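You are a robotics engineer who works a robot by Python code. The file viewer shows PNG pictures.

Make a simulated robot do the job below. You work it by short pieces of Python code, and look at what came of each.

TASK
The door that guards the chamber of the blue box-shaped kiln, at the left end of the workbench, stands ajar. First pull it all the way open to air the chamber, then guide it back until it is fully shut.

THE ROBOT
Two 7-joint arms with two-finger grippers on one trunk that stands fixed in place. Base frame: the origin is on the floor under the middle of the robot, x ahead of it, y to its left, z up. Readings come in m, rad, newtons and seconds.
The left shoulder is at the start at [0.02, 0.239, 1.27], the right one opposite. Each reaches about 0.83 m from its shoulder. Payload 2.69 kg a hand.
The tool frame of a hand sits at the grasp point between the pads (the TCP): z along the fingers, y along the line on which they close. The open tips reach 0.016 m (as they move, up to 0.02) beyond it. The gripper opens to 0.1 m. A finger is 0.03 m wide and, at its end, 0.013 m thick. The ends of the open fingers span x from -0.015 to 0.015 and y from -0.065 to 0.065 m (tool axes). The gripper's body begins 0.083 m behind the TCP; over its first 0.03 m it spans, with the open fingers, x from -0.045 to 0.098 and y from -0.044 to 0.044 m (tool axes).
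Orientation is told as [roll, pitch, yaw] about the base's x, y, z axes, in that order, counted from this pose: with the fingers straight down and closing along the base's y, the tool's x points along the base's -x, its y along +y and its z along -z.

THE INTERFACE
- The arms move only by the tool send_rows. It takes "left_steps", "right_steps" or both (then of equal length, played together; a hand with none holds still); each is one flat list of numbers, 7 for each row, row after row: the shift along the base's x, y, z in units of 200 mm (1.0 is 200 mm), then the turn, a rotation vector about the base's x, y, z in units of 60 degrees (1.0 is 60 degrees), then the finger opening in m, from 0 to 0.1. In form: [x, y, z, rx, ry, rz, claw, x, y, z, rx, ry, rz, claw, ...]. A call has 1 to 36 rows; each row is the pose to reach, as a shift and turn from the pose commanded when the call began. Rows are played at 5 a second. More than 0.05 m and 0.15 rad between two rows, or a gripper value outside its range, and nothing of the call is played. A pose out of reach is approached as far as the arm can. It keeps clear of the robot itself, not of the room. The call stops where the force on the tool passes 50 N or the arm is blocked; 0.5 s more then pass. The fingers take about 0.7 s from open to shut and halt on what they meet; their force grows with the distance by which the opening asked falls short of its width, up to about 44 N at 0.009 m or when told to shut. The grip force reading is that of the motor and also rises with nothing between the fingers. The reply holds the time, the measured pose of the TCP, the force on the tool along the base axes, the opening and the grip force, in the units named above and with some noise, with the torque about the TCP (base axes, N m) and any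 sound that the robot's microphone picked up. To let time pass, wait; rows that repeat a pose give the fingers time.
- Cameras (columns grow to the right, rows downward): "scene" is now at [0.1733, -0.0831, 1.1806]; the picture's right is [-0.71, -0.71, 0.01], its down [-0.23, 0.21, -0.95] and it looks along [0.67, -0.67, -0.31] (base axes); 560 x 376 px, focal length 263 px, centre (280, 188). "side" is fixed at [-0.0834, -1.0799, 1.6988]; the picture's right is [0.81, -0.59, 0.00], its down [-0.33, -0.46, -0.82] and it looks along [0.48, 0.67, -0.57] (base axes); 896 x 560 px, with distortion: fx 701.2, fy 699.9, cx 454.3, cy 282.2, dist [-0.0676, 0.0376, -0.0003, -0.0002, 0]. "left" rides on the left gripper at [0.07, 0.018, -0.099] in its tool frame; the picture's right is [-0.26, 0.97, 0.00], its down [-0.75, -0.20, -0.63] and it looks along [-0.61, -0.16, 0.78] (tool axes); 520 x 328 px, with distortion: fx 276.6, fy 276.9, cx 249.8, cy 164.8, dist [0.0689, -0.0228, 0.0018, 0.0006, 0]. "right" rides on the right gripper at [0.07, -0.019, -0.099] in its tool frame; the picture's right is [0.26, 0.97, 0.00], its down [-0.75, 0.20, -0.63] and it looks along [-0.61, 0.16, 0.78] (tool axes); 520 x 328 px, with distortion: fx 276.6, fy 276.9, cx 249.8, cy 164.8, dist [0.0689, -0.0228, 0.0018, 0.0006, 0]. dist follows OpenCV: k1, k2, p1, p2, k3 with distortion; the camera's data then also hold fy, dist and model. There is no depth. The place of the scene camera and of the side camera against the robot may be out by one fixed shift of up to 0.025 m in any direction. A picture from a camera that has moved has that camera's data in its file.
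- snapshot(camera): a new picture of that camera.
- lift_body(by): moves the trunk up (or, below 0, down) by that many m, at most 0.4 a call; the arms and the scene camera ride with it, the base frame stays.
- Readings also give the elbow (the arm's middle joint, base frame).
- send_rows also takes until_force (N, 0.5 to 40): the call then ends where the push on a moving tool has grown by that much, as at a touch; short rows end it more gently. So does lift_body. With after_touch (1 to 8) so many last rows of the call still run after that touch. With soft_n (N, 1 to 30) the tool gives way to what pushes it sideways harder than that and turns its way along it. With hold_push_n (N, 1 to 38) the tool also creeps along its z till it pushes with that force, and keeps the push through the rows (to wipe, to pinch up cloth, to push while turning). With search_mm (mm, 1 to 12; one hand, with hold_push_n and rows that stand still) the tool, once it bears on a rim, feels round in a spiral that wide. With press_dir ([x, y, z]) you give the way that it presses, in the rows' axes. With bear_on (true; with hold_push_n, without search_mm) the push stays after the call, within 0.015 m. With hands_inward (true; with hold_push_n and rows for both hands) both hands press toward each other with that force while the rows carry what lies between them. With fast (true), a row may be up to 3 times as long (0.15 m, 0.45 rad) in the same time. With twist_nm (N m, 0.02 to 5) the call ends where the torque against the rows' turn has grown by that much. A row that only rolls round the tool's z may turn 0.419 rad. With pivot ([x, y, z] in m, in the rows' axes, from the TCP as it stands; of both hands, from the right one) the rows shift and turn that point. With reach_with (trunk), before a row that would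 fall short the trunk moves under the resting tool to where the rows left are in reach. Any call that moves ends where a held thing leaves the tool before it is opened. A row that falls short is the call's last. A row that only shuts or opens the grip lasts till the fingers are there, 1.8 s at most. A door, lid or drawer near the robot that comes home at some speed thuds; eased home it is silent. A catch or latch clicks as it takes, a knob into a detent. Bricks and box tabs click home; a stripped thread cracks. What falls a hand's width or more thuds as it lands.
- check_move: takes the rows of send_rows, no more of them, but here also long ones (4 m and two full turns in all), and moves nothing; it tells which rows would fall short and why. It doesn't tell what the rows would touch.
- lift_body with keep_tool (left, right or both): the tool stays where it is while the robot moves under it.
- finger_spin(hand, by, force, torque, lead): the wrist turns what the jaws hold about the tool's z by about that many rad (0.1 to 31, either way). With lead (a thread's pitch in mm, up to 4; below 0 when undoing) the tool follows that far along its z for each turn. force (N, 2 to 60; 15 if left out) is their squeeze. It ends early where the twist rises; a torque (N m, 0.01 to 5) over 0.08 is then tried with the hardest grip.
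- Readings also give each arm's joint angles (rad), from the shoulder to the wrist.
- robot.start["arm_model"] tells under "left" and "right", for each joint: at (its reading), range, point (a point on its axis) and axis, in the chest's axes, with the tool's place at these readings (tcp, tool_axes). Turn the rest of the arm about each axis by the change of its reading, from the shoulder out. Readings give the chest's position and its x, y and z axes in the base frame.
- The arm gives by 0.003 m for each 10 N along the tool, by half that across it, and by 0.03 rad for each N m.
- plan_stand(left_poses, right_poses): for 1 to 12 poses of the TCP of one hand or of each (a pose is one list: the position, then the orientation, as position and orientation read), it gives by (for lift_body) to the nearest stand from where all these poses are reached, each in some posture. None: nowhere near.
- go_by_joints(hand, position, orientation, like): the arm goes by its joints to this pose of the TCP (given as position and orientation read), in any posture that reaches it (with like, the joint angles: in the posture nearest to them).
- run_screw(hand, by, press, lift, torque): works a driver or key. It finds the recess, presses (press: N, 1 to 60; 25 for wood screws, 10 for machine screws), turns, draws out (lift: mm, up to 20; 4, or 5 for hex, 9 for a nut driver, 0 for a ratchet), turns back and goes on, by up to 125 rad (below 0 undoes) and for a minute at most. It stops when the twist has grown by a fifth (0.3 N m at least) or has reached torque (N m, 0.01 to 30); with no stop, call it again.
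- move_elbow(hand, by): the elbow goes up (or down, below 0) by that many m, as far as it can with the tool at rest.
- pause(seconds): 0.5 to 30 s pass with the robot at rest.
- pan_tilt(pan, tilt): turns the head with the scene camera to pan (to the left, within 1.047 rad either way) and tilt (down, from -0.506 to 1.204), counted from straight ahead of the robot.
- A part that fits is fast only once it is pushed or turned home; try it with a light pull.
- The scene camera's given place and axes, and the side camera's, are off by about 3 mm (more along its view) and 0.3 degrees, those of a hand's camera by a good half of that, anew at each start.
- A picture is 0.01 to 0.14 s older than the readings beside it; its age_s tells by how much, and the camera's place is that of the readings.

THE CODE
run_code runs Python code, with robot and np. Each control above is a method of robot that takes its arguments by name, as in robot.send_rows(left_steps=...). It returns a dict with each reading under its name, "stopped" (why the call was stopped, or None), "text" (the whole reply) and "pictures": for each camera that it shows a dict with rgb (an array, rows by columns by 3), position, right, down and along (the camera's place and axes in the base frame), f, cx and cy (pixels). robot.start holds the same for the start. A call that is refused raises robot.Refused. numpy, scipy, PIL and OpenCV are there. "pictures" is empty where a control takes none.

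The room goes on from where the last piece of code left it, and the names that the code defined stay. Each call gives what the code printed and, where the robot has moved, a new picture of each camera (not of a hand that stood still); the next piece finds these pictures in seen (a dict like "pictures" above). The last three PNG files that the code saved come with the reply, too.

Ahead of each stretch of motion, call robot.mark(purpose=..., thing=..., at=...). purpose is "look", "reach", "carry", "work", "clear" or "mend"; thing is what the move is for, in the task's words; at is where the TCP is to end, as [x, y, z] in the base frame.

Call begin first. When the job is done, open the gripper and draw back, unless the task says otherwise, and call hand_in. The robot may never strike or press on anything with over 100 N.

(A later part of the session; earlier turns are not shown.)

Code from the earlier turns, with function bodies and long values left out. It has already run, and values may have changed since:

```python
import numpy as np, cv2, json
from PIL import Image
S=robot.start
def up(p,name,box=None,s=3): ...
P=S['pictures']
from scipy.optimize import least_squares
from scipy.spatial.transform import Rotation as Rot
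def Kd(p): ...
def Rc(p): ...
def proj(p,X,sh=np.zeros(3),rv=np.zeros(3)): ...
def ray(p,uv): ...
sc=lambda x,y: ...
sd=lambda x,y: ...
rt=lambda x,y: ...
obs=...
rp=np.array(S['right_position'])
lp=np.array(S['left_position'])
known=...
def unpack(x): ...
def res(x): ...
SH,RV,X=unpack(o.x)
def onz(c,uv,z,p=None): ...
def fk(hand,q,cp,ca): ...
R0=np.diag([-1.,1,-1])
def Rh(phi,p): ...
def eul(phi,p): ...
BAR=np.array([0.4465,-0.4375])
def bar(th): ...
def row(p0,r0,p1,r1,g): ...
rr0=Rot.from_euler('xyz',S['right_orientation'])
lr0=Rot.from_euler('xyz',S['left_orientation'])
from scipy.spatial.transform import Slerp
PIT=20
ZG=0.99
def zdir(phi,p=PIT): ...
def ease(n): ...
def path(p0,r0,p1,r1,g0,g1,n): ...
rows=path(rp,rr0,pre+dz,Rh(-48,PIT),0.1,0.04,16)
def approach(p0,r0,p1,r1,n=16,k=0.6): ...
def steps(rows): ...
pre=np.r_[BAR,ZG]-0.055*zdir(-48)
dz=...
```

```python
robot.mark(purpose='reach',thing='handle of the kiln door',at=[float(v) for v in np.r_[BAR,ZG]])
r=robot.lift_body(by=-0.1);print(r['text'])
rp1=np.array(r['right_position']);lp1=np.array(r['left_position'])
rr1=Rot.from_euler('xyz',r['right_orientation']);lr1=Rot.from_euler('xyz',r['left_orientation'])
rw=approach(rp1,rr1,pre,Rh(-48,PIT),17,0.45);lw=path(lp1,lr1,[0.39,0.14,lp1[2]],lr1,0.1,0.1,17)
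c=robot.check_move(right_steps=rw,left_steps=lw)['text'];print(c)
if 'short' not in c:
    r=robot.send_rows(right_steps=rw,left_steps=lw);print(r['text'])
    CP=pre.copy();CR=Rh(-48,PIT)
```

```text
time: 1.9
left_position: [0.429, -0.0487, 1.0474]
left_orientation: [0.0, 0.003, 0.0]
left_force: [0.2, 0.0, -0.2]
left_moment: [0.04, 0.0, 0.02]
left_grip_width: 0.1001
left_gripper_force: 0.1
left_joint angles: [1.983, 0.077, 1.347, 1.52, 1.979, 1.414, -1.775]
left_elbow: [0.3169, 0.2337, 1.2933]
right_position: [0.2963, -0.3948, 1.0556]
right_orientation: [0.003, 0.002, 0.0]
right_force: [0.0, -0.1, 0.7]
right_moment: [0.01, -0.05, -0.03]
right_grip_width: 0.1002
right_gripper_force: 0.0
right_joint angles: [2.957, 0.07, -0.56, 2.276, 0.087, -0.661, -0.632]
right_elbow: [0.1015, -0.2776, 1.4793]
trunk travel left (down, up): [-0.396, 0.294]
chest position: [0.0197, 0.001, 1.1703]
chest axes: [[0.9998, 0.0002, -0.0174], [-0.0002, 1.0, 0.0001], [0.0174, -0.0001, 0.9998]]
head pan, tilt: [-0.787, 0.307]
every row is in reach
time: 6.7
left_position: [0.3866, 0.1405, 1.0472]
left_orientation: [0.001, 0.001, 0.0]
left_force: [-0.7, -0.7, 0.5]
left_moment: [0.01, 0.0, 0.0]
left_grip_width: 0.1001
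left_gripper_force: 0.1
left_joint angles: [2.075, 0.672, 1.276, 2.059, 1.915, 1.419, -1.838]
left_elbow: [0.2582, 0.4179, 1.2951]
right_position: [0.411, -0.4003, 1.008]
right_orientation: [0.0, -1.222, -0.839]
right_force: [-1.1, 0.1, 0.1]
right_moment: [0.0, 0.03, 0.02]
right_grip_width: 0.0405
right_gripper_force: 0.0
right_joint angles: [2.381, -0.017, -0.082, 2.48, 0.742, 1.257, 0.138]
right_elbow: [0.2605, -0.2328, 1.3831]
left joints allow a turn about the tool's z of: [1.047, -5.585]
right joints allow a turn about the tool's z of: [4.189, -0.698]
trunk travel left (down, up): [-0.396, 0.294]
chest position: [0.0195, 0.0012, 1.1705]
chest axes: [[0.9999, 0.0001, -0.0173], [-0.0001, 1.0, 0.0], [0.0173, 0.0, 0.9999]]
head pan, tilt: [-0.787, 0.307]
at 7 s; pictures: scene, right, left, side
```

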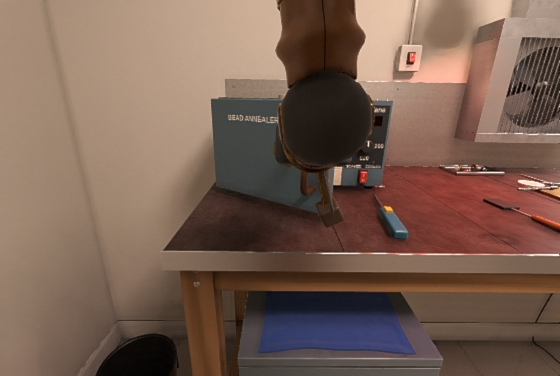

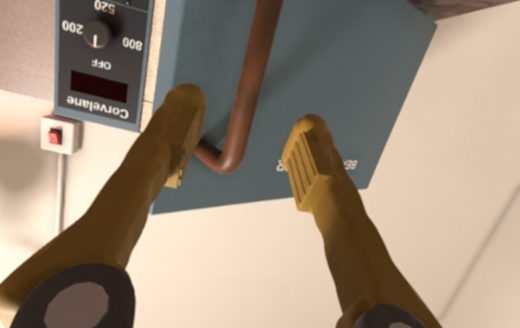

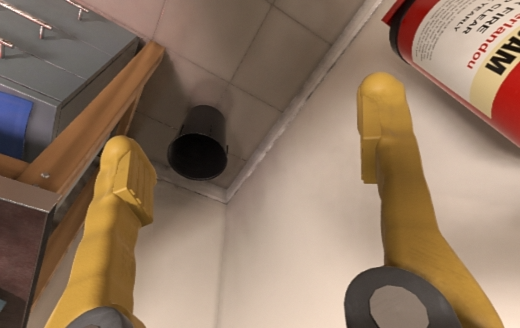

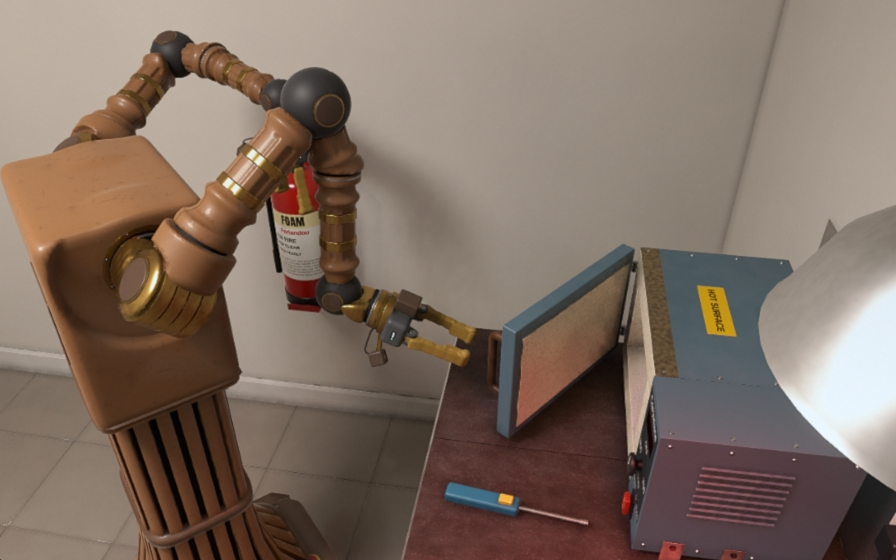

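```python
P1=dict(seen)
def overlay(c,p,pts,name,box=None,s=3):
    im=p['rgb']
    if box is None: box=(0,0,im.shape[1],im.shape[0])
    x0,y0,x1,y1=box
    img=cv2.resize(np.ascontiguousarray(im[y0:y1,x0:x1]),None,fx=s,fy=s,interpolation=cv2.INTER_CUBIC)
    img=(255*(img/255.)**0.7).astype(np.uint8)
    for u,v in proj(p,np.array(pts),SH[c],RV[c]):
        cv2.circle(img,(int((u-x0)*s),int((v-y0)*s)),2,(0,255,0),-1)
    Image.fromarray(img).save(name)
pts=[np.r_[BAR,z] for z in np.linspace(0.93,1.04,12)]+[X[k] for k in ('A','B','C','E','ht','hb','K2')]
overlay('right',P1['right'],pts+[np.array(r['right_position'])],'a.png',(100,0,460,240),3)
overlay('right',P['right'],pts,'b.png',(90,70,220,220),7)
overlay('side',P1['side'],pts+[np.array(r['right_position'])],'c.png',(420,300,540,440),7)
```

```text
at 7 s; pictures: a.png, b.png, c.png
```

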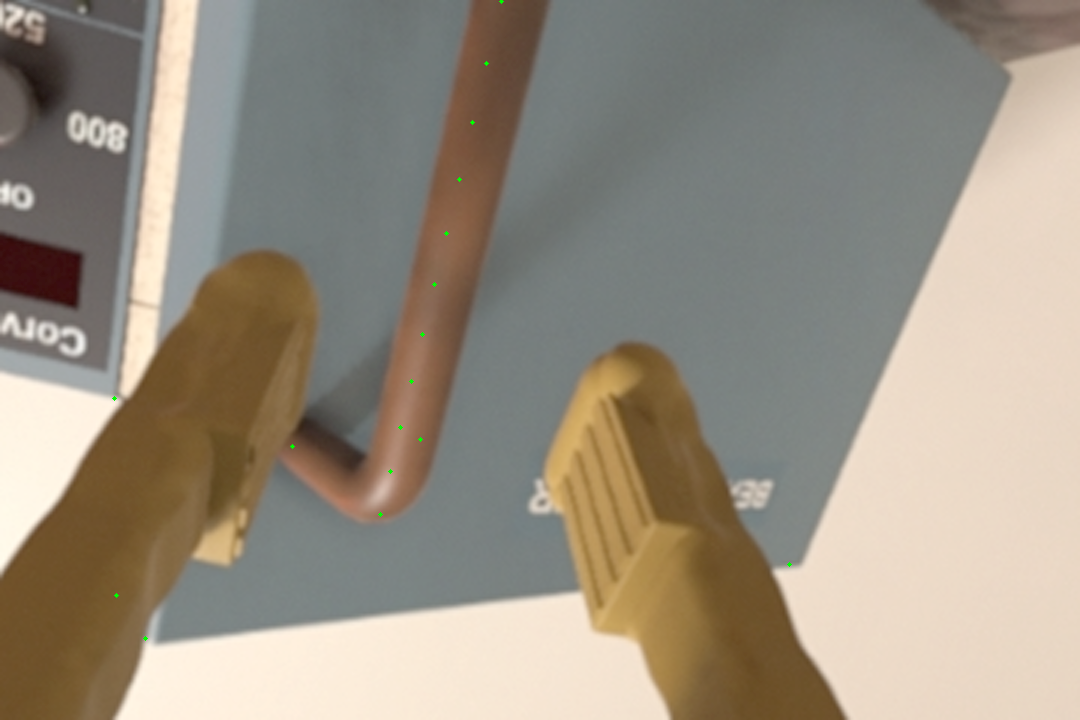

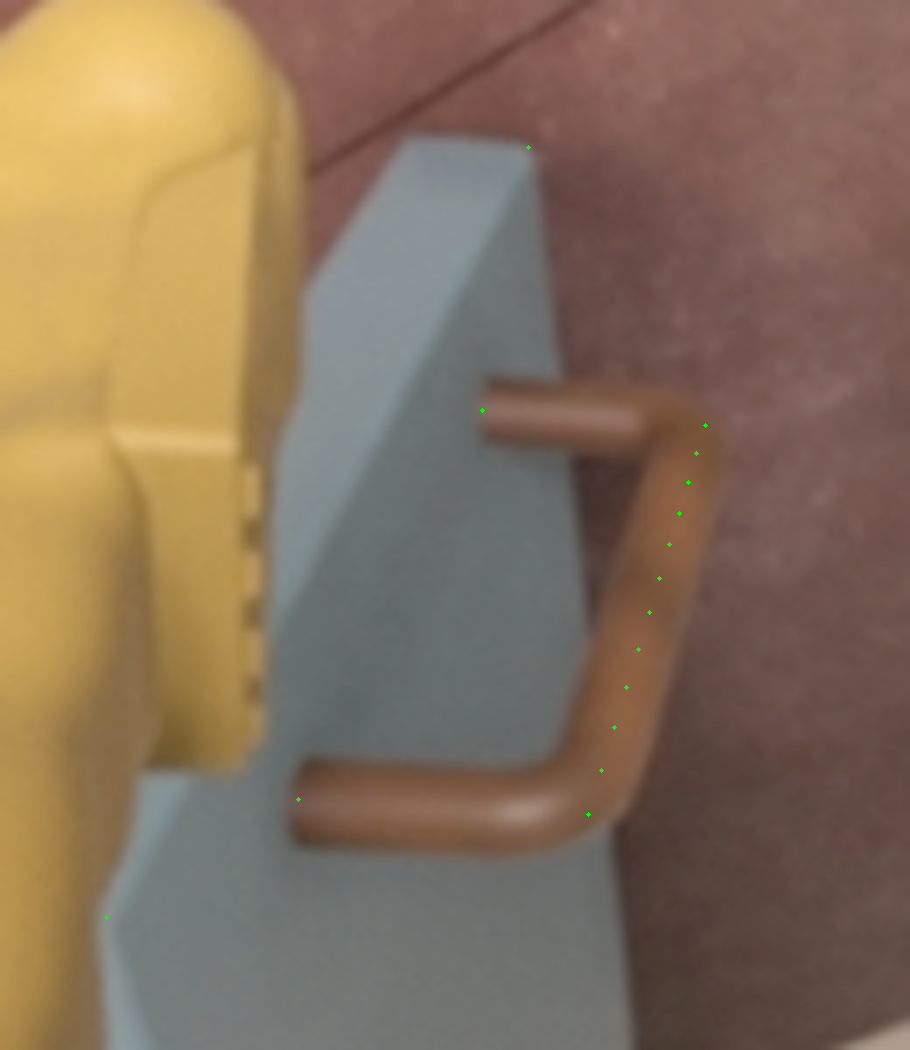

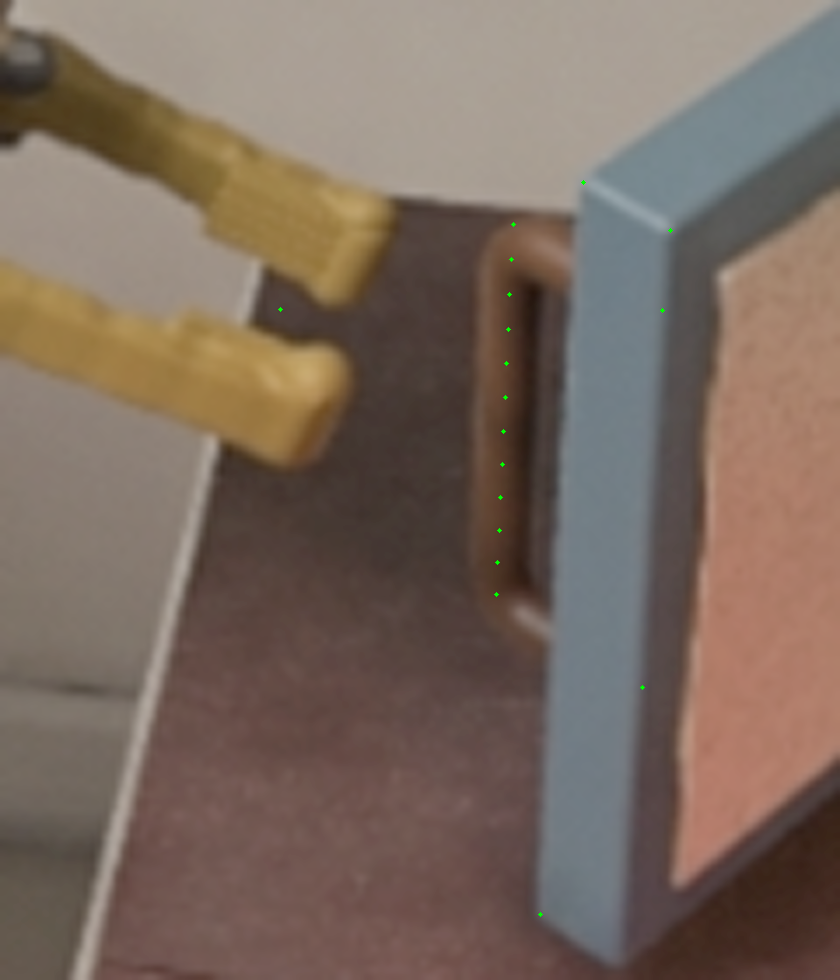

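```python
V={'scene':P['scene'],'side':P['side'],'right':P['right'],'left':P['left'],'right1':P1['right']}
r1=lambda x,y:(x/3+100,y/3)
obs['A']['right1']=r1(154,643);obs['E']['right1']=r1(802,566);obs['K2']['right1']=r1(119,396)
obs['G']={'right1':r1(1012,76),'scene':sc(145,605)}
for k in ('bt','bb','Y'): obs.pop(k,None)
names=list(obs)
barobs=[('right1',r1(511,2)),('right1',r1(467,180)),('right1',r1(418,382)),('right',(90+672/7,70+500/7)),('right',(90+612/7,70+715/7)),('side',(420+503/7,300+310/7)),('side',(420+493/7,300+560/7)),('scene',sc(569,490)),('scene',sc(564,660))]
def cam_err(x,c,p):
    if c.startswith('scene'): return x[0:3]+x[3:6],x[15:18]
    if c.startswith('side'): return x[0:3]+x[6:9],x[18:21]
    if c.startswith('right'): return x[9:12]@Rc(p),x[21:24]@Rc(p)
    return x[12:15]@Rc(p),x[24:27]@Rc(p)
tcp1=np.array(r['right_position'])
known2=known+[('side',tcp1+0.013*zdir(-48),(420+338/7,300+328/7))]
def res(x):
    X={n:x[29+3*i:32+3*i] for i,n in enumerate(names)};r_=[]
    for n in names:
        for c,uv in obs[n].items(): r_+=list((proj(V[c],X[n],*cam_err(x,c,V[c]))[0]-uv)/0.6)
    for c,Xk,uv in known2: r_+=list((proj(V[c],Xk,*cam_err(x,c,V[c]))[0]-uv)/2.0)
    for c,uv in barobs:
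        sh,rv=cam_err(x,c,V[c]);d=(Rot.from_rotvec(rv).as_matrix().T@ray(V[c],uv))[:2];d/=np.linalg.norm(d)
        w=x[27:29]-(V[c]['position']+sh)[:2];r_.append((d[0]*w[1]-d[1]*w[0])/0.0008)
    r_+=list(x[0:3]/0.02)+list(x[3:9]/0.003)+list(x[9:15]/0.0015)+list(x[15:21]/0.005)+list(x[21:27]/0.003)
    r_+=list((X['A']-X['C'])[:2]/0.001)+list((X['B']-X['D'])[:2]/0.001)+list((X['E']-X['G'])[:2]/0.001)+[(X['A']-X['E'])[2]/0.001,(X['C']-X['G'])[2]/0.001,(X['K1']-X['K2'])[2]/0.001]
    return np.array(r_)
o=least_squares(res,np.r_[np.zeros(27),BAR,np.tile([0.5,-0.45,1.0],len(names))])
XE=o.x.copy();X={n:o.x[29+3*i:32+3*i] for i,n in enumerate(names)}
print(o.cost,o.x[:27].round(4),'bar',o.x[27:29])
for n in names: print(n,X[n].round(4))
for c in ('scene','side'): SH[c],RV[c]=cam_err(XE,c,V[c])
print('F',onz('side',sd(778,116),X['A'][2]))
ang=lambda v:np.degrees(np.arctan2(v[1],v[0]))
print(ang(X['E']-X['A']),ang(X['K1']-X['K2']),np.linalg.norm(X['E']-X['A']),np.linalg.norm(X['K1']-X['K2']))
```

```text
29.774589297368887 [-0.0149  0.003   0.0133 -0.0019  0.0012 -0.0017  0.0016 -0.0012  0.002
  0.0002  0.0014  0.0033  0.0007 -0.0004  0.0001  0.002  -0.0006  0.0031
  0.0049  0.0043 -0.0016  0.0015 -0.0035  0.0015 -0.0006 -0.0013 -0.0004] bar [ 0.44567626 -0.43841441]
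A [ 0.4246 -0.4843  1.0937]
B [ 0.4291 -0.5076  1.0934]
C [ 0.4247 -0.4847  0.8786]
D [ 0.4293 -0.5083  0.8778]
E [ 0.7328 -0.4293  1.0941]
H [ 0.5513 -0.2102  0.8601]
ht [ 0.454  -0.4797  1.0407]
hb [ 0.4557 -0.4801  0.9291]
K1 [ 0.7439 -0.4585  1.0971]
K2 [ 0.5181 -0.6853  1.0967]
G [ 0.7328 -0.4297  0.8785]
F [ 0.7364065  -0.45196047  1.09366292]
10.122104555097295 45.12633716643642 0.3130899825174349 0.32001749632898513
at 7 s; pictures: none, as the robot has not moved
```

```python
BAR=XE[27:29].copy();HG=np.array([0.7413,-0.4535]);TH0=35.0
def tcp_at(th,phi,deep=0.002):
    return np.r_[bar(th)+deep*np.array([np.cos(np.radians(phi)),np.sin(np.radians(phi))]),ZG]
G=0.008
tgt=tcp_at(35,-48)
p0=np.array(r['right_position'])
rw=path(p0,CR,tgt,CR,0.04,0.032,5)
rw+=row(p0,CR,tgt,CR,G)
r=robot.send_rows(right_steps=rw);print(r['text']);CP=tgt.copy();print(tgt)
```

```text
time: 8.7
left_position: [0.3888, 0.139, 1.0469]
left_orientation: [0.001, 0.003, 0.0]
left_force: [-0.3, -0.6, -0.3]
left_moment: [0.0, -0.05, 0.0]
left_grip_width: 0.1001
left_gripper_force: 0.0
left_joint angles: [2.075, 0.672, 1.276, 2.059, 1.916, 1.419, -1.838]
left_elbow: [0.2582, 0.4179, 1.2951]
right_position: [0.4478, -0.4385, 0.9908]
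right_orientation: [0.009, -1.228, -0.84]
right_force: [4.5, 0.2, -0.3]
right_moment: [0.02, -0.04, 0.01]
right_grip_width: 0.0077
right_gripper_force: 17.0
right_joint angles: [2.3, 0.061, -0.183, 2.318, 0.628, 1.196, 0.106]
right_elbow: [0.279, -0.266, 1.3649]
right joints allow a turn about the tool's z of: [4.014, -1.047]
trunk travel left (down, up): [-0.396, 0.294]
chest position: [0.0211, -0.001, 1.1691]
chest axes: [[0.9998, 0.0, -0.018], [0.0, 1.0, 0.0001], [0.018, -0.0001, 0.9998]]
head pan, tilt: [-0.787, 0.307]
[ 0.44701452 -0.4399007   0.99      ]
at 9 s; pictures: scene, right, side
```

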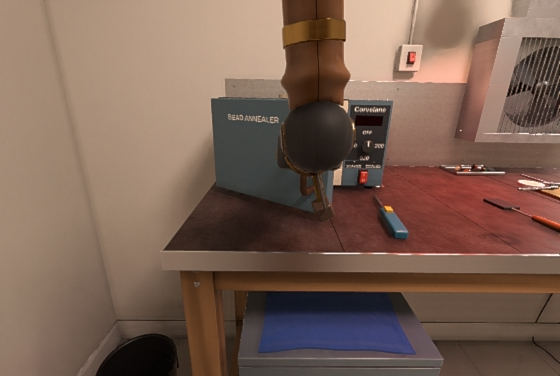

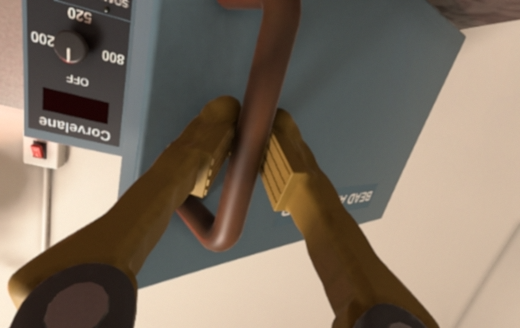

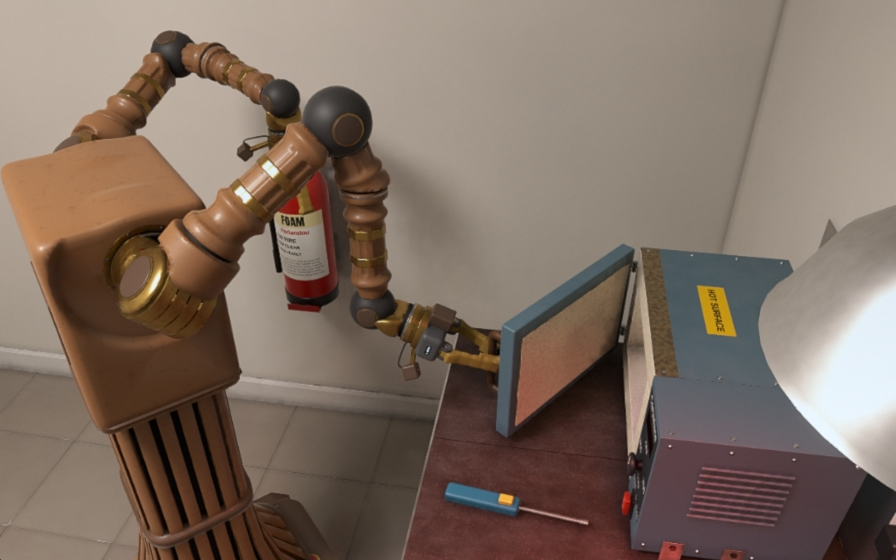

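```python
P2=dict(seen)
def arc(ths,phis,g=None):
    out=[]
    for th,phi in zip(ths,phis): out+=row(CP,CR,tcp_at(th,phi),Rh(phi,PIT),G if g is None else g)
    return out
robot.mark(purpose='work',thing='kiln door, pulled all the way open',at=[float(v) for v in tcp_at(100,-48)])
s=ease(20);ths=35+45*s;phis=np.full(20,-48.)
rw=arc(ths,phis);print(steps(rw))
c=robot.check_move(right_steps=rw)['text'];print(c)
if 'short' not in c:
    r=robot.send_rows(right_steps=rw);print(r['text']);CP=tcp_at(80,-48);print(CP)
```

```text
(np.float64(0.017375717045545115), np.float64(0.0))
every row is in reach
time: 9.3
left_position: [0.3873, 0.1395, 1.0478]
left_orientation: [0.001, 0.003, 0.0]
left_force: [-0.4, -0.7, -0.1]
left_moment: [-0.04, -0.04, 0.01]
left_grip_width: 0.1001
left_gripper_force: 0.1
left_joint angles: [2.075, 0.672, 1.276, 2.059, 1.916, 1.419, -1.838]
left_elbow: [0.2582, 0.4179, 1.2951]
right_position: [0.4462, -0.4382, 0.9914]
right_orientation: [0.006, -1.227, -0.84]
right_force: [-0.7, 1.2, 0.1]
right_moment: [0.01, 0.0, 0.02]
right_grip_width: 0.0119
right_gripper_force: 0.1
right_joint angles: [2.3, 0.058, -0.178, 2.32, 0.635, 1.196, 0.106]
right_elbow: [0.2826, -0.2646, 1.3609]
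right joints allow a turn about the tool's z of: [4.014, -1.047]
trunk travel left (down, up): [-0.397, 0.293]
chest position: [0.0199, -0.0, 1.1683]
chest axes: [[0.9999, 0.0, -0.0171], [0.0, 1.0, -0.0001], [0.0171, 0.0001, 0.9999]]
head pan, tilt: [-0.787, 0.307]
stopped in row 2 (right hand): the held thing left the tool; the commanded pose is now the measured one
[ 0.54426783 -0.23528162  0.99      ]
at 9 s; pictures: scene, right, side
```

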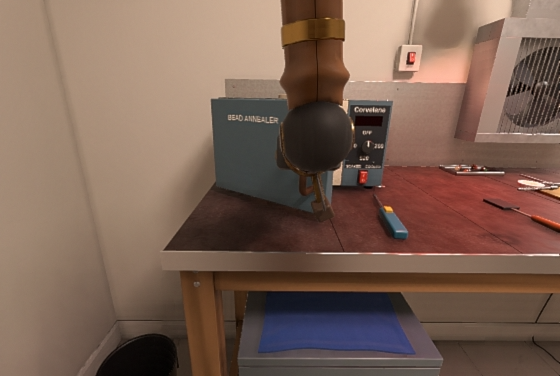

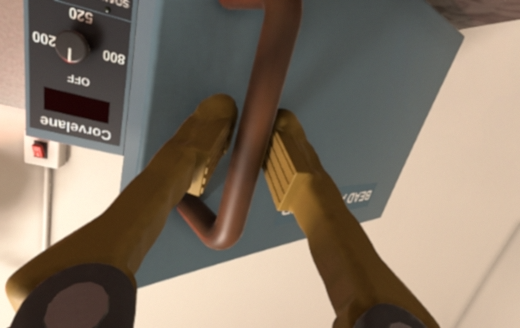

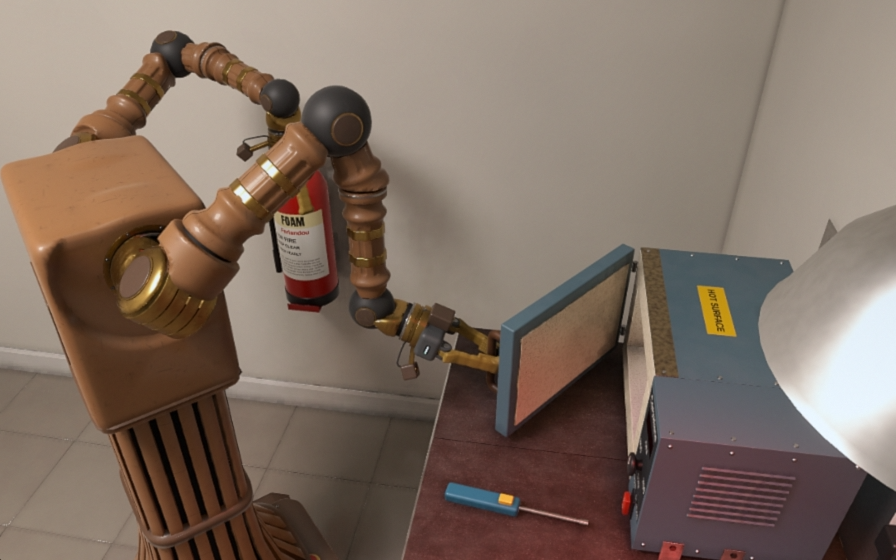

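```python
G=0.0
CP=np.array(r['right_position']);CR=Rot.from_euler('xyz',r['right_orientation'])
robot.mark(purpose='mend',thing='handle of the kiln door',at=[float(v) for v in CP])
r=robot.send_rows(right_steps=[0,0,0,0,0,0,G])
def brief(r): print(r['stopped'],{k:r[k] for k in ('time','right_position','right_orientation','right_force','right_moment','right_grip_width','right_gripper_force')})
brief(r)
if r['stopped'] is None and r['right_grip_width']>0.004 and r['right_gripper_force']>20:
    robot.mark(purpose='work',thing='kiln door, pulled all the way open',at=[float(v) for v in tcp_at(100,-48)])
    s=ease(20);ths=35.3+44.7*s
    rw=arc(ths,phis)
    r=robot.send_rows(right_steps=rw);print(r['text']);CP=tcp_at(80,-48);CR=Rh(-48,PIT);print(CP)
```

```text
None {'time': 9.9, 'right_position': [0.4488, -0.4375, 0.9912], 'right_orientation': [0.01, -1.225, -0.844], 'right_force': [2.8, -0.3, -0.1], 'right_moment': [0.03, -0.05, -0.02], 'right_grip_width': 0.0072, 'right_gripper_force': 43.6}
time: 14.5
left_position: [0.3871, 0.14, 1.047]
left_orientation: [0.001, 0.003, 0.0]
left_force: [-0.2, 0.1, 0.2]
left_moment: [-0.02, -0.02, 0.01]
left_grip_width: 0.1001
left_gripper_force: 0.1
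left_joint angles: [2.075, 0.677, 1.274, 2.065, 1.913, 1.419, -1.836]
left_elbow: [0.2614, 0.4168, 1.2892]
right_position: [0.5475, -0.239, 0.9914]
right_orientation: [0.012, -1.227, -0.854]
right_force: [7.5, -8.9, 4.7]
right_moment: [-0.03, -0.05, -0.13]
right_grip_width: 0.0028
right_gripper_force: 41.5
right_joint angles: [2.203, -0.169, 0.316, 1.855, 1.258, 1.264, -0.38]
right_elbow: [0.2941, -0.1756, 1.3316]
right joints allow a turn about the tool's z of: [4.014, -1.047]
trunk travel left (down, up): [-0.397, 0.293]
chest position: [0.021, -0.0006, 1.1691]
chest axes: [[0.9998, 0.0, -0.0179], [0.0, 1.0, 0.0008], [0.0179, -0.0008, 0.9998]]
head pan, tilt: [-0.787, 0.307]
[ 0.54426783 -0.23528162  0.99      ]
at 14 s; pictures: scene, right, side
```

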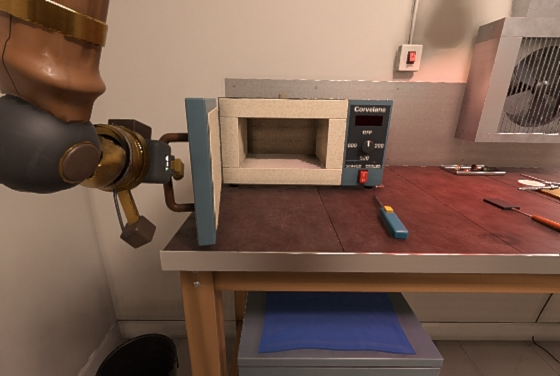

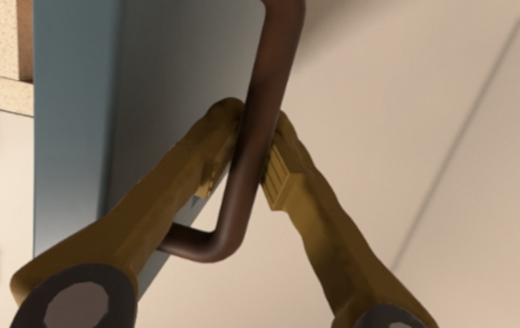

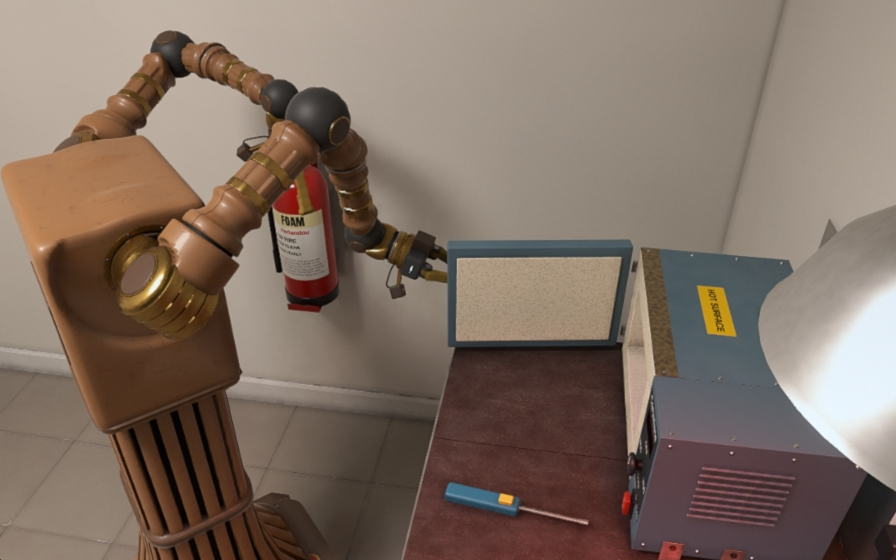

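```python
P3=dict(seen);r3=r
def rotp(Xp,th,h=None):
    h=HG if h is None else h
    a=np.radians(TH0-th);v=Xp[:2]-h
    return np.r_[h+np.array([v[0]*np.cos(a)-v[1]*np.sin(a),v[0]*np.sin(a)+v[1]*np.cos(a)]),Xp[2]]
X['F']=onz('side',sd(778,116),X['A'][2])
def ov(c,p,pts,name,box=None,s=3):
    SH[c],RV[c]=cam_err(XE,c,p);overlay(c,p,pts,name,box,s)
def doorpts(th): return [rotp(q,th) for q in [np.r_[BAR,z] for z in np.linspace(0.93,1.04,12)]+[X[k] for k in 'ABCDEFG']+[X['ht'],X['hb']]]
pts=doorpts(80)+[np.array(r['right_position'])]
ov('right',P3['right'],pts,'a.png',(0,0,400,328),3)
ov('side',P3['side'],pts,'b.png',(400,220,660,370),5)
ov('scene',P3['scene'],pts,'c.png',(110,80,250,260),6)
```

```text
at 14 s; pictures: a.png, b.png, c.png
```

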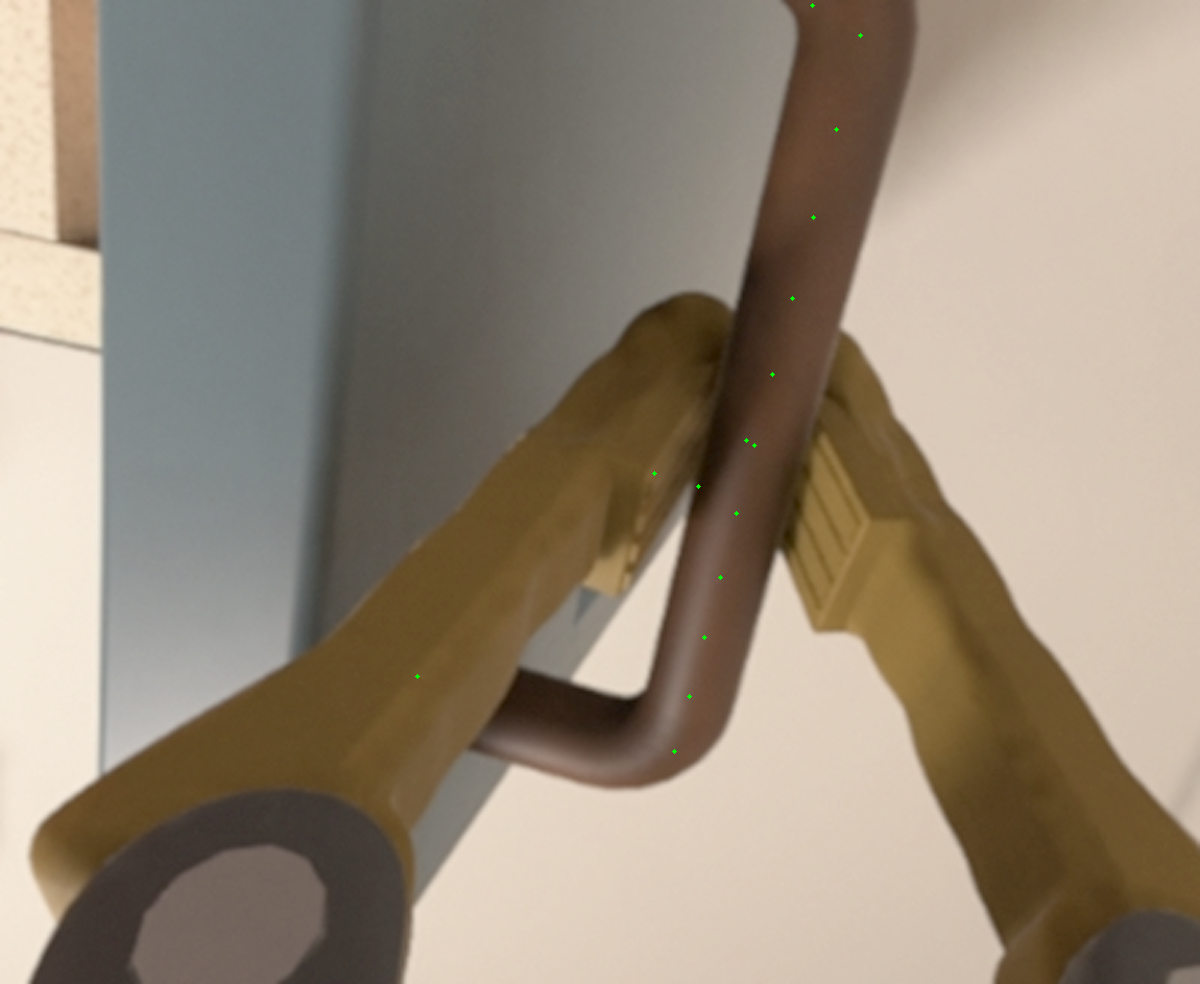

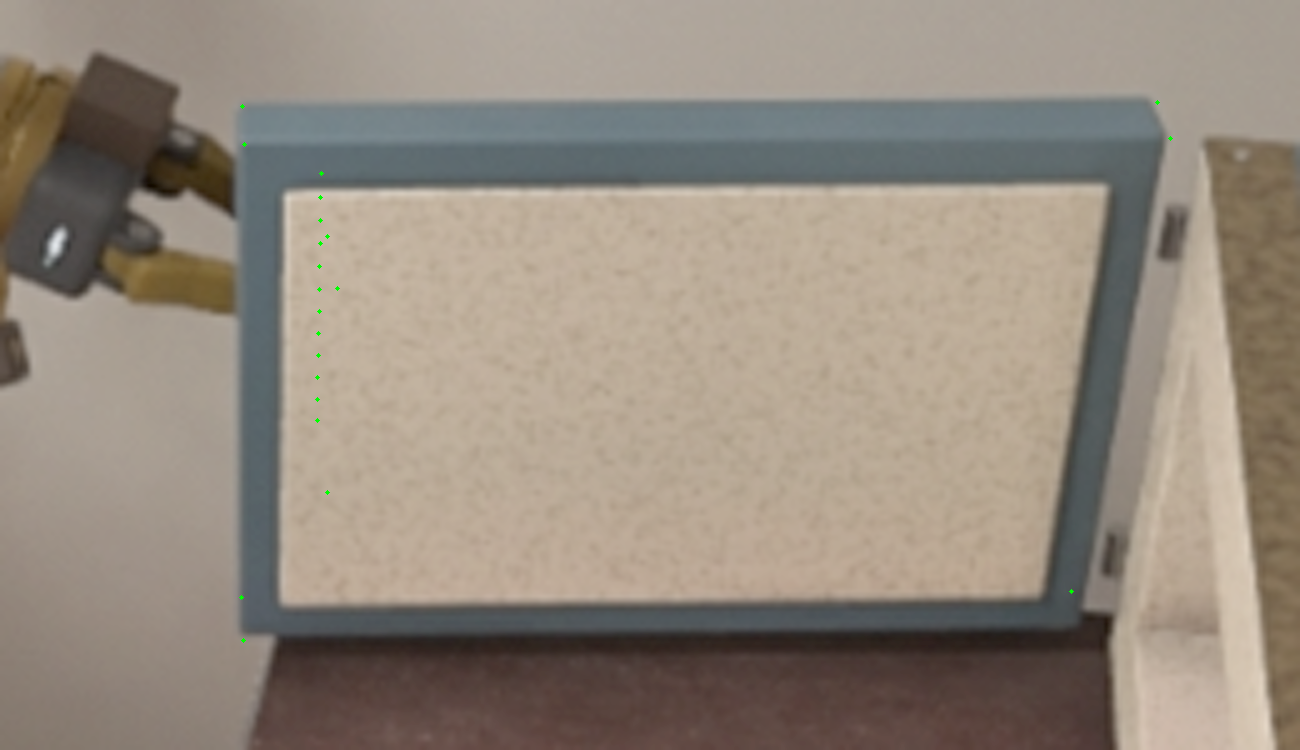

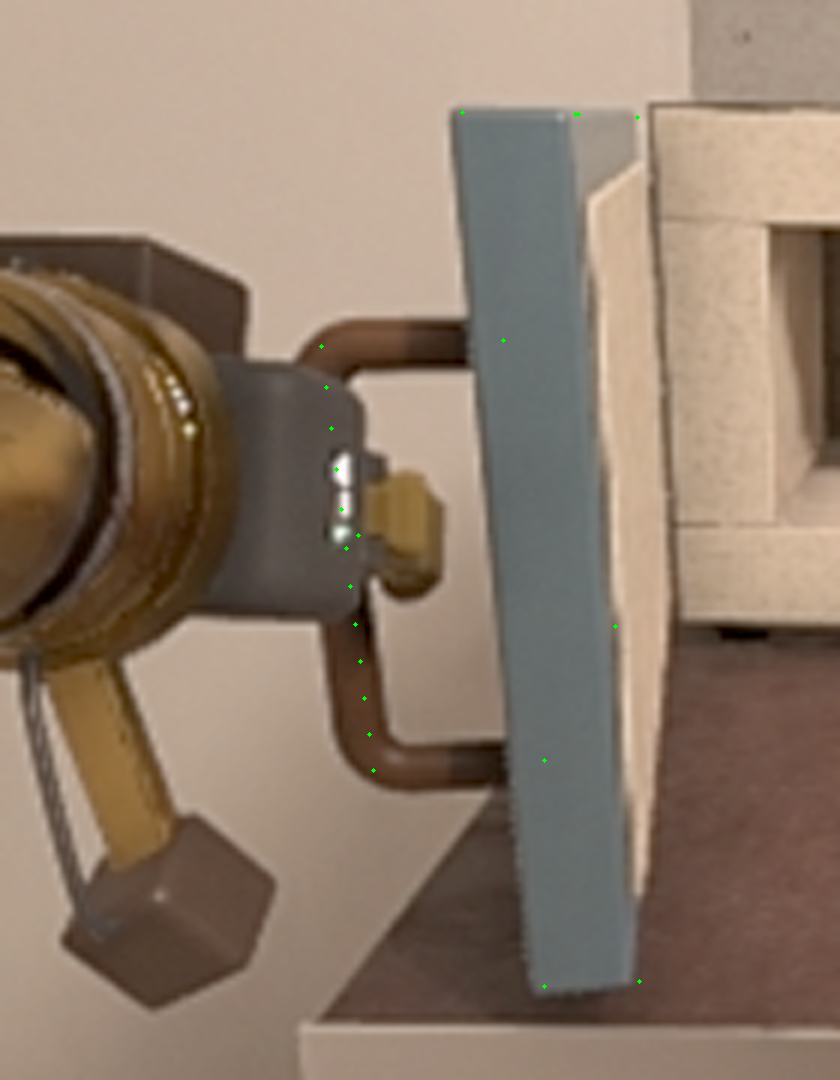

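```python
s3=lambda x,y:(400+x/5,220+y/5);c3=lambda x,y:(110+x/6,80+y/6)
ob3=[('side','A',s3(239,103)),('side','B',s3(240,144)),('side','D',s3(241,635)),('side','E',s3(1149,97)),('side','F',s3(1166,136)),
('scene','A',c3(451,107)),('scene','B',c3(570,110)),('scene','C',c3(533,996)),('scene','D',c3(632,986))]
def f(x):
    o_=[]
    for c,k,uv in ob3: o_+=list(proj(P3[c],rotp(X[k],x[2],x[:2]),*cam_err(XE,c,P3[c]))[0]-uv)
    return np.array(o_)
o=least_squares(f,np.r_[HG,80]);print(o.x,o.fun.round(1))
p=P3['right'];Rt=Rot.from_euler('xyz',r['right_orientation']).as_matrix()@R0;t=np.array(r['right_position'])
prof=[]
for uv in [(622,340),(560,405),(500,455),(410,555),(330,635),(250,690),(100,780),(35,835)]:
    d=Rt.T@ray(p,(uv[0]/3,uv[1]/3));o_=Rt.T@(p['position']+cam_err(XE,'right',p)[0]-t)
    print([(o_+d*(x-o_[0])/d[0]).round(4) for x in (0.01,0.0)])
    prof.append((o_+d*(0.005-o_[0])/d[0]))
HG2=o.x[:2].copy()
for th,phi in [(80,-48),(90,-48),(95,-48),(100,-50),(105,-53),(110,-57),(113,-59),(115,-60)]:
    T=np.r_[rotp(np.r_[BAR,0],th,HG2)[:2]+0.007*np.array([np.cos(np.radians(phi)),np.sin(np.radians(phi))]),ZG]
    Rt_=Rh(phi,PIT).as_matrix()@R0
    print(th,phi,[(Rt_.T@(np.r_[rotp(X[k],th,HG2)[:2],1.005]-T)).round(4) for k in 'AB'])
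```

```text
[ 0.74533518 -0.45235848 79.83332429] [-0.2  0.2 -0.1 -0.6 -0.4  0.5  0.3  0.2 -0.3 -0.3  0.2  0.8 -0.7  0.8
  0.5 -0.9 -0.1 -0.2]
[array([ 0.01  , -0.0204,  0.0026]), array([ 0.    , -0.0208,  0.0201])]
[array([ 0.01  , -0.0256, -0.0154]), array([ 0.    , -0.0269, -0.001 ])]
[array([ 0.01  , -0.0298, -0.0267]), array([ 0.    , -0.0319, -0.0143])]
[array([ 0.01  , -0.0338, -0.043 ]), array([ 0.    , -0.0366, -0.0335])]
[array([ 0.01  , -0.0368, -0.0529]), array([ 0.    , -0.04  , -0.0451])]
[array([ 0.01  , -0.0399, -0.0587]), array([ 0.    , -0.0438, -0.0519])]
[array([ 0.01  , -0.0451, -0.0665]), array([ 0.    , -0.0498, -0.0611])]
[array([ 0.01  , -0.0464, -0.0703]), array([ 0.    , -0.0514, -0.0655])]
80 -48 [array([-0.0053, -0.047 , -0.0292]), array([-0.0073, -0.07  , -0.0239])]
90 -48 [array([-0.0026, -0.043 , -0.0366]), array([-0.0032, -0.0667, -0.0351])]
95 -48 [array([-0.0014, -0.0405, -0.04  ]), array([-0.0012, -0.0642, -0.0405])]
100 -50 [array([-0.0007, -0.0389, -0.042 ]), array([-0.0001, -0.0626, -0.0436])]
105 -53 [array([-0.0002, -0.0378, -0.0432]), array([ 0.0007, -0.0613, -0.0456])]
110 -57 [array([ 0.    , -0.0372, -0.0439]), array([ 0.001 , -0.0607, -0.0466])]
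113 -59 [array([ 0.0002, -0.0366, -0.0445]), array([ 0.0014, -0.06  , -0.0476])]
115 -60 [array([ 0.0004, -0.036 , -0.0451]), array([ 0.0017, -0.0594, -0.0486])]
at 14 s; pictures: none, as the robot has not moved
```

```python
HG=HG2.copy()
u=np.array([np.cos(np.radians(-48)),np.sin(np.radians(-48))])
o=least_squares(lambda x:bar(x[0])+x[1]*u-CP[:2],[80,0.003]);print(o.x)
TH,DEEP=o.x
def tcp_at(th,phi,deep=None):
    deep=DEEP if deep is None else deep
    return np.r_[bar(th)+deep*np.array([np.cos(np.radians(phi)),np.sin(np.radians(phi))]),ZG]
phi_of=lambda th:np.interp(th,[80,90,95,100,105,110,115],[-48,-48.5,-50.5,-54,-56.5,-58.5,-61])
ths=np.r_[TH+0.9*np.arange(1,10),TH+8.1+0.52*np.arange(1,28)]
print(robot.check_move(right_steps=arc([90,95,100,103,105,107,109,111,113],phi_of([90,95,100,103,105,107,109,111,113])))['text'])
rw=arc(ths,phi_of(ths));c=robot.check_move(right_steps=rw)['text'];print(c,ths[-1])
if 'short' not in c:
    r=robot.send_rows(right_steps=rw,until_force=6);print(r['text'])
    if r['stopped'] is None: TH=ths[-1];CP=tcp_at(TH,phi_of(TH));CR=Rh(phi_of(TH),PIT);print(CP)
```

```text
[7.95394059e+01 4.09433308e-03]
right hand would fall short: row 8, 9 (row 8: the arm is stretched; short by 0.004 m and 0.0 rad; no clear posture reaches the last pose from here; it does with the tool turned by [0.384, 0.07, 0.349] rad about the base axes; with reach_with the robot looks for a place from which the rows are in reach)
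every row is in reach 101.67940588302793
time: 20.8
left_position: [0.387, 0.1409, 1.0463]
left_orientation: [0.001, 0.003, 0.0]
left_force: [0.4, -0.2, -0.1]
left_moment: [-0.01, -0.02, 0.03]
left_grip_width: 0.1001
left_gripper_force: 0.0
left_joint angles: [2.075, 0.679, 1.274, 2.065, 1.913, 1.419, -1.84]
left_elbow: [0.2608, 0.4202, 1.2907]
right_position: [0.6219, -0.1918, 0.9907]
right_orientation: [-0.003, -1.224, -0.904]
right_force: [1.3, -2.8, -0.2]
right_moment: [-0.02, -0.09, 0.08]
right_grip_width: 0.0019
right_gripper_force: 40.8
right_joint angles: [2.018, -0.195, 0.4, 1.381, 1.372, 1.337, -0.707]
right_elbow: [0.3166, -0.1632, 1.2806]
right joints allow a turn about the tool's z of: [3.84, -2.094]
trunk travel left (down, up): [-0.396, 0.294]
chest position: [0.0207, -0.0001, 1.1686]
chest axes: [[0.9998, -0.0001, -0.0177], [0.0001, 1.0, 0.0004], [0.0177, -0.0004, 0.9998]]
head pan, tilt: [-0.787, 0.307]
stopped in row 29 (right hand): the force on the tool changed by as much as was asked; the commanded pose now lies on the row's line, as far along as the tool got
at 21 s; pictures: scene, right, side
```

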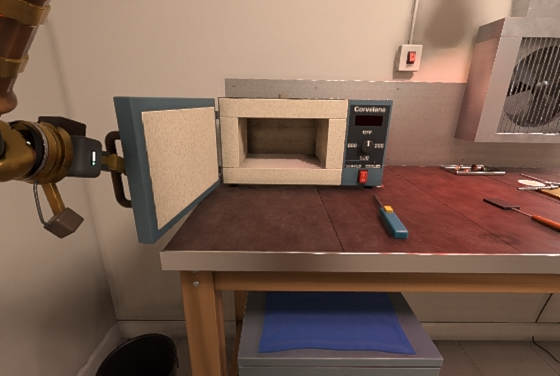

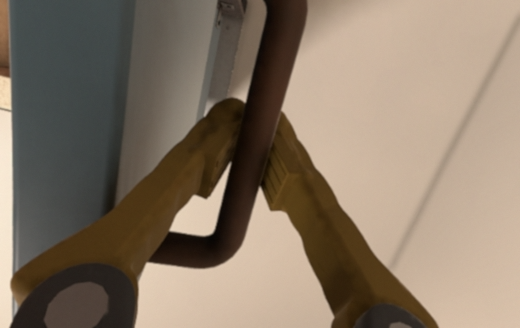

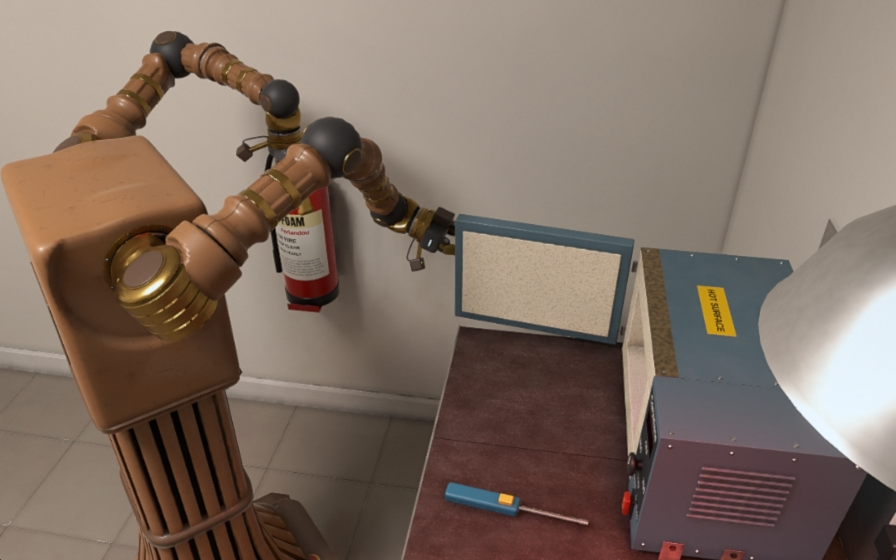

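```python
P4=dict(seen);r4=r
phi=np.degrees(ang(Rot.from_euler('xyz',r['right_orientation']).apply([0,0,-1]))*np.pi/180);print(phi)
u=np.array([np.cos(np.radians(phi)),np.sin(np.radians(phi))])
o=least_squares(lambda x:bar(x[0])+x[1]*u-np.array(r['right_position'])[:2],[95,0.003]);print(o.x, ths[27:29])
pts=doorpts(o.x[0])+[np.array(r['right_position'])]
ov('right',P4['right'],pts,'a.png',(0,0,400,328),3)
ov('side',P4['side'],pts,'b.png',(400,200,660,360),5)
ov('scene',P4['scene'],pts,'c.png',(40,80,240,260),6)
```

```text
-51.978152790426684
[9.64867529e+01 1.19452798e-02] [97.51940588 98.03940588]
at 21 s; pictures: a.png, b.png, c.png
```

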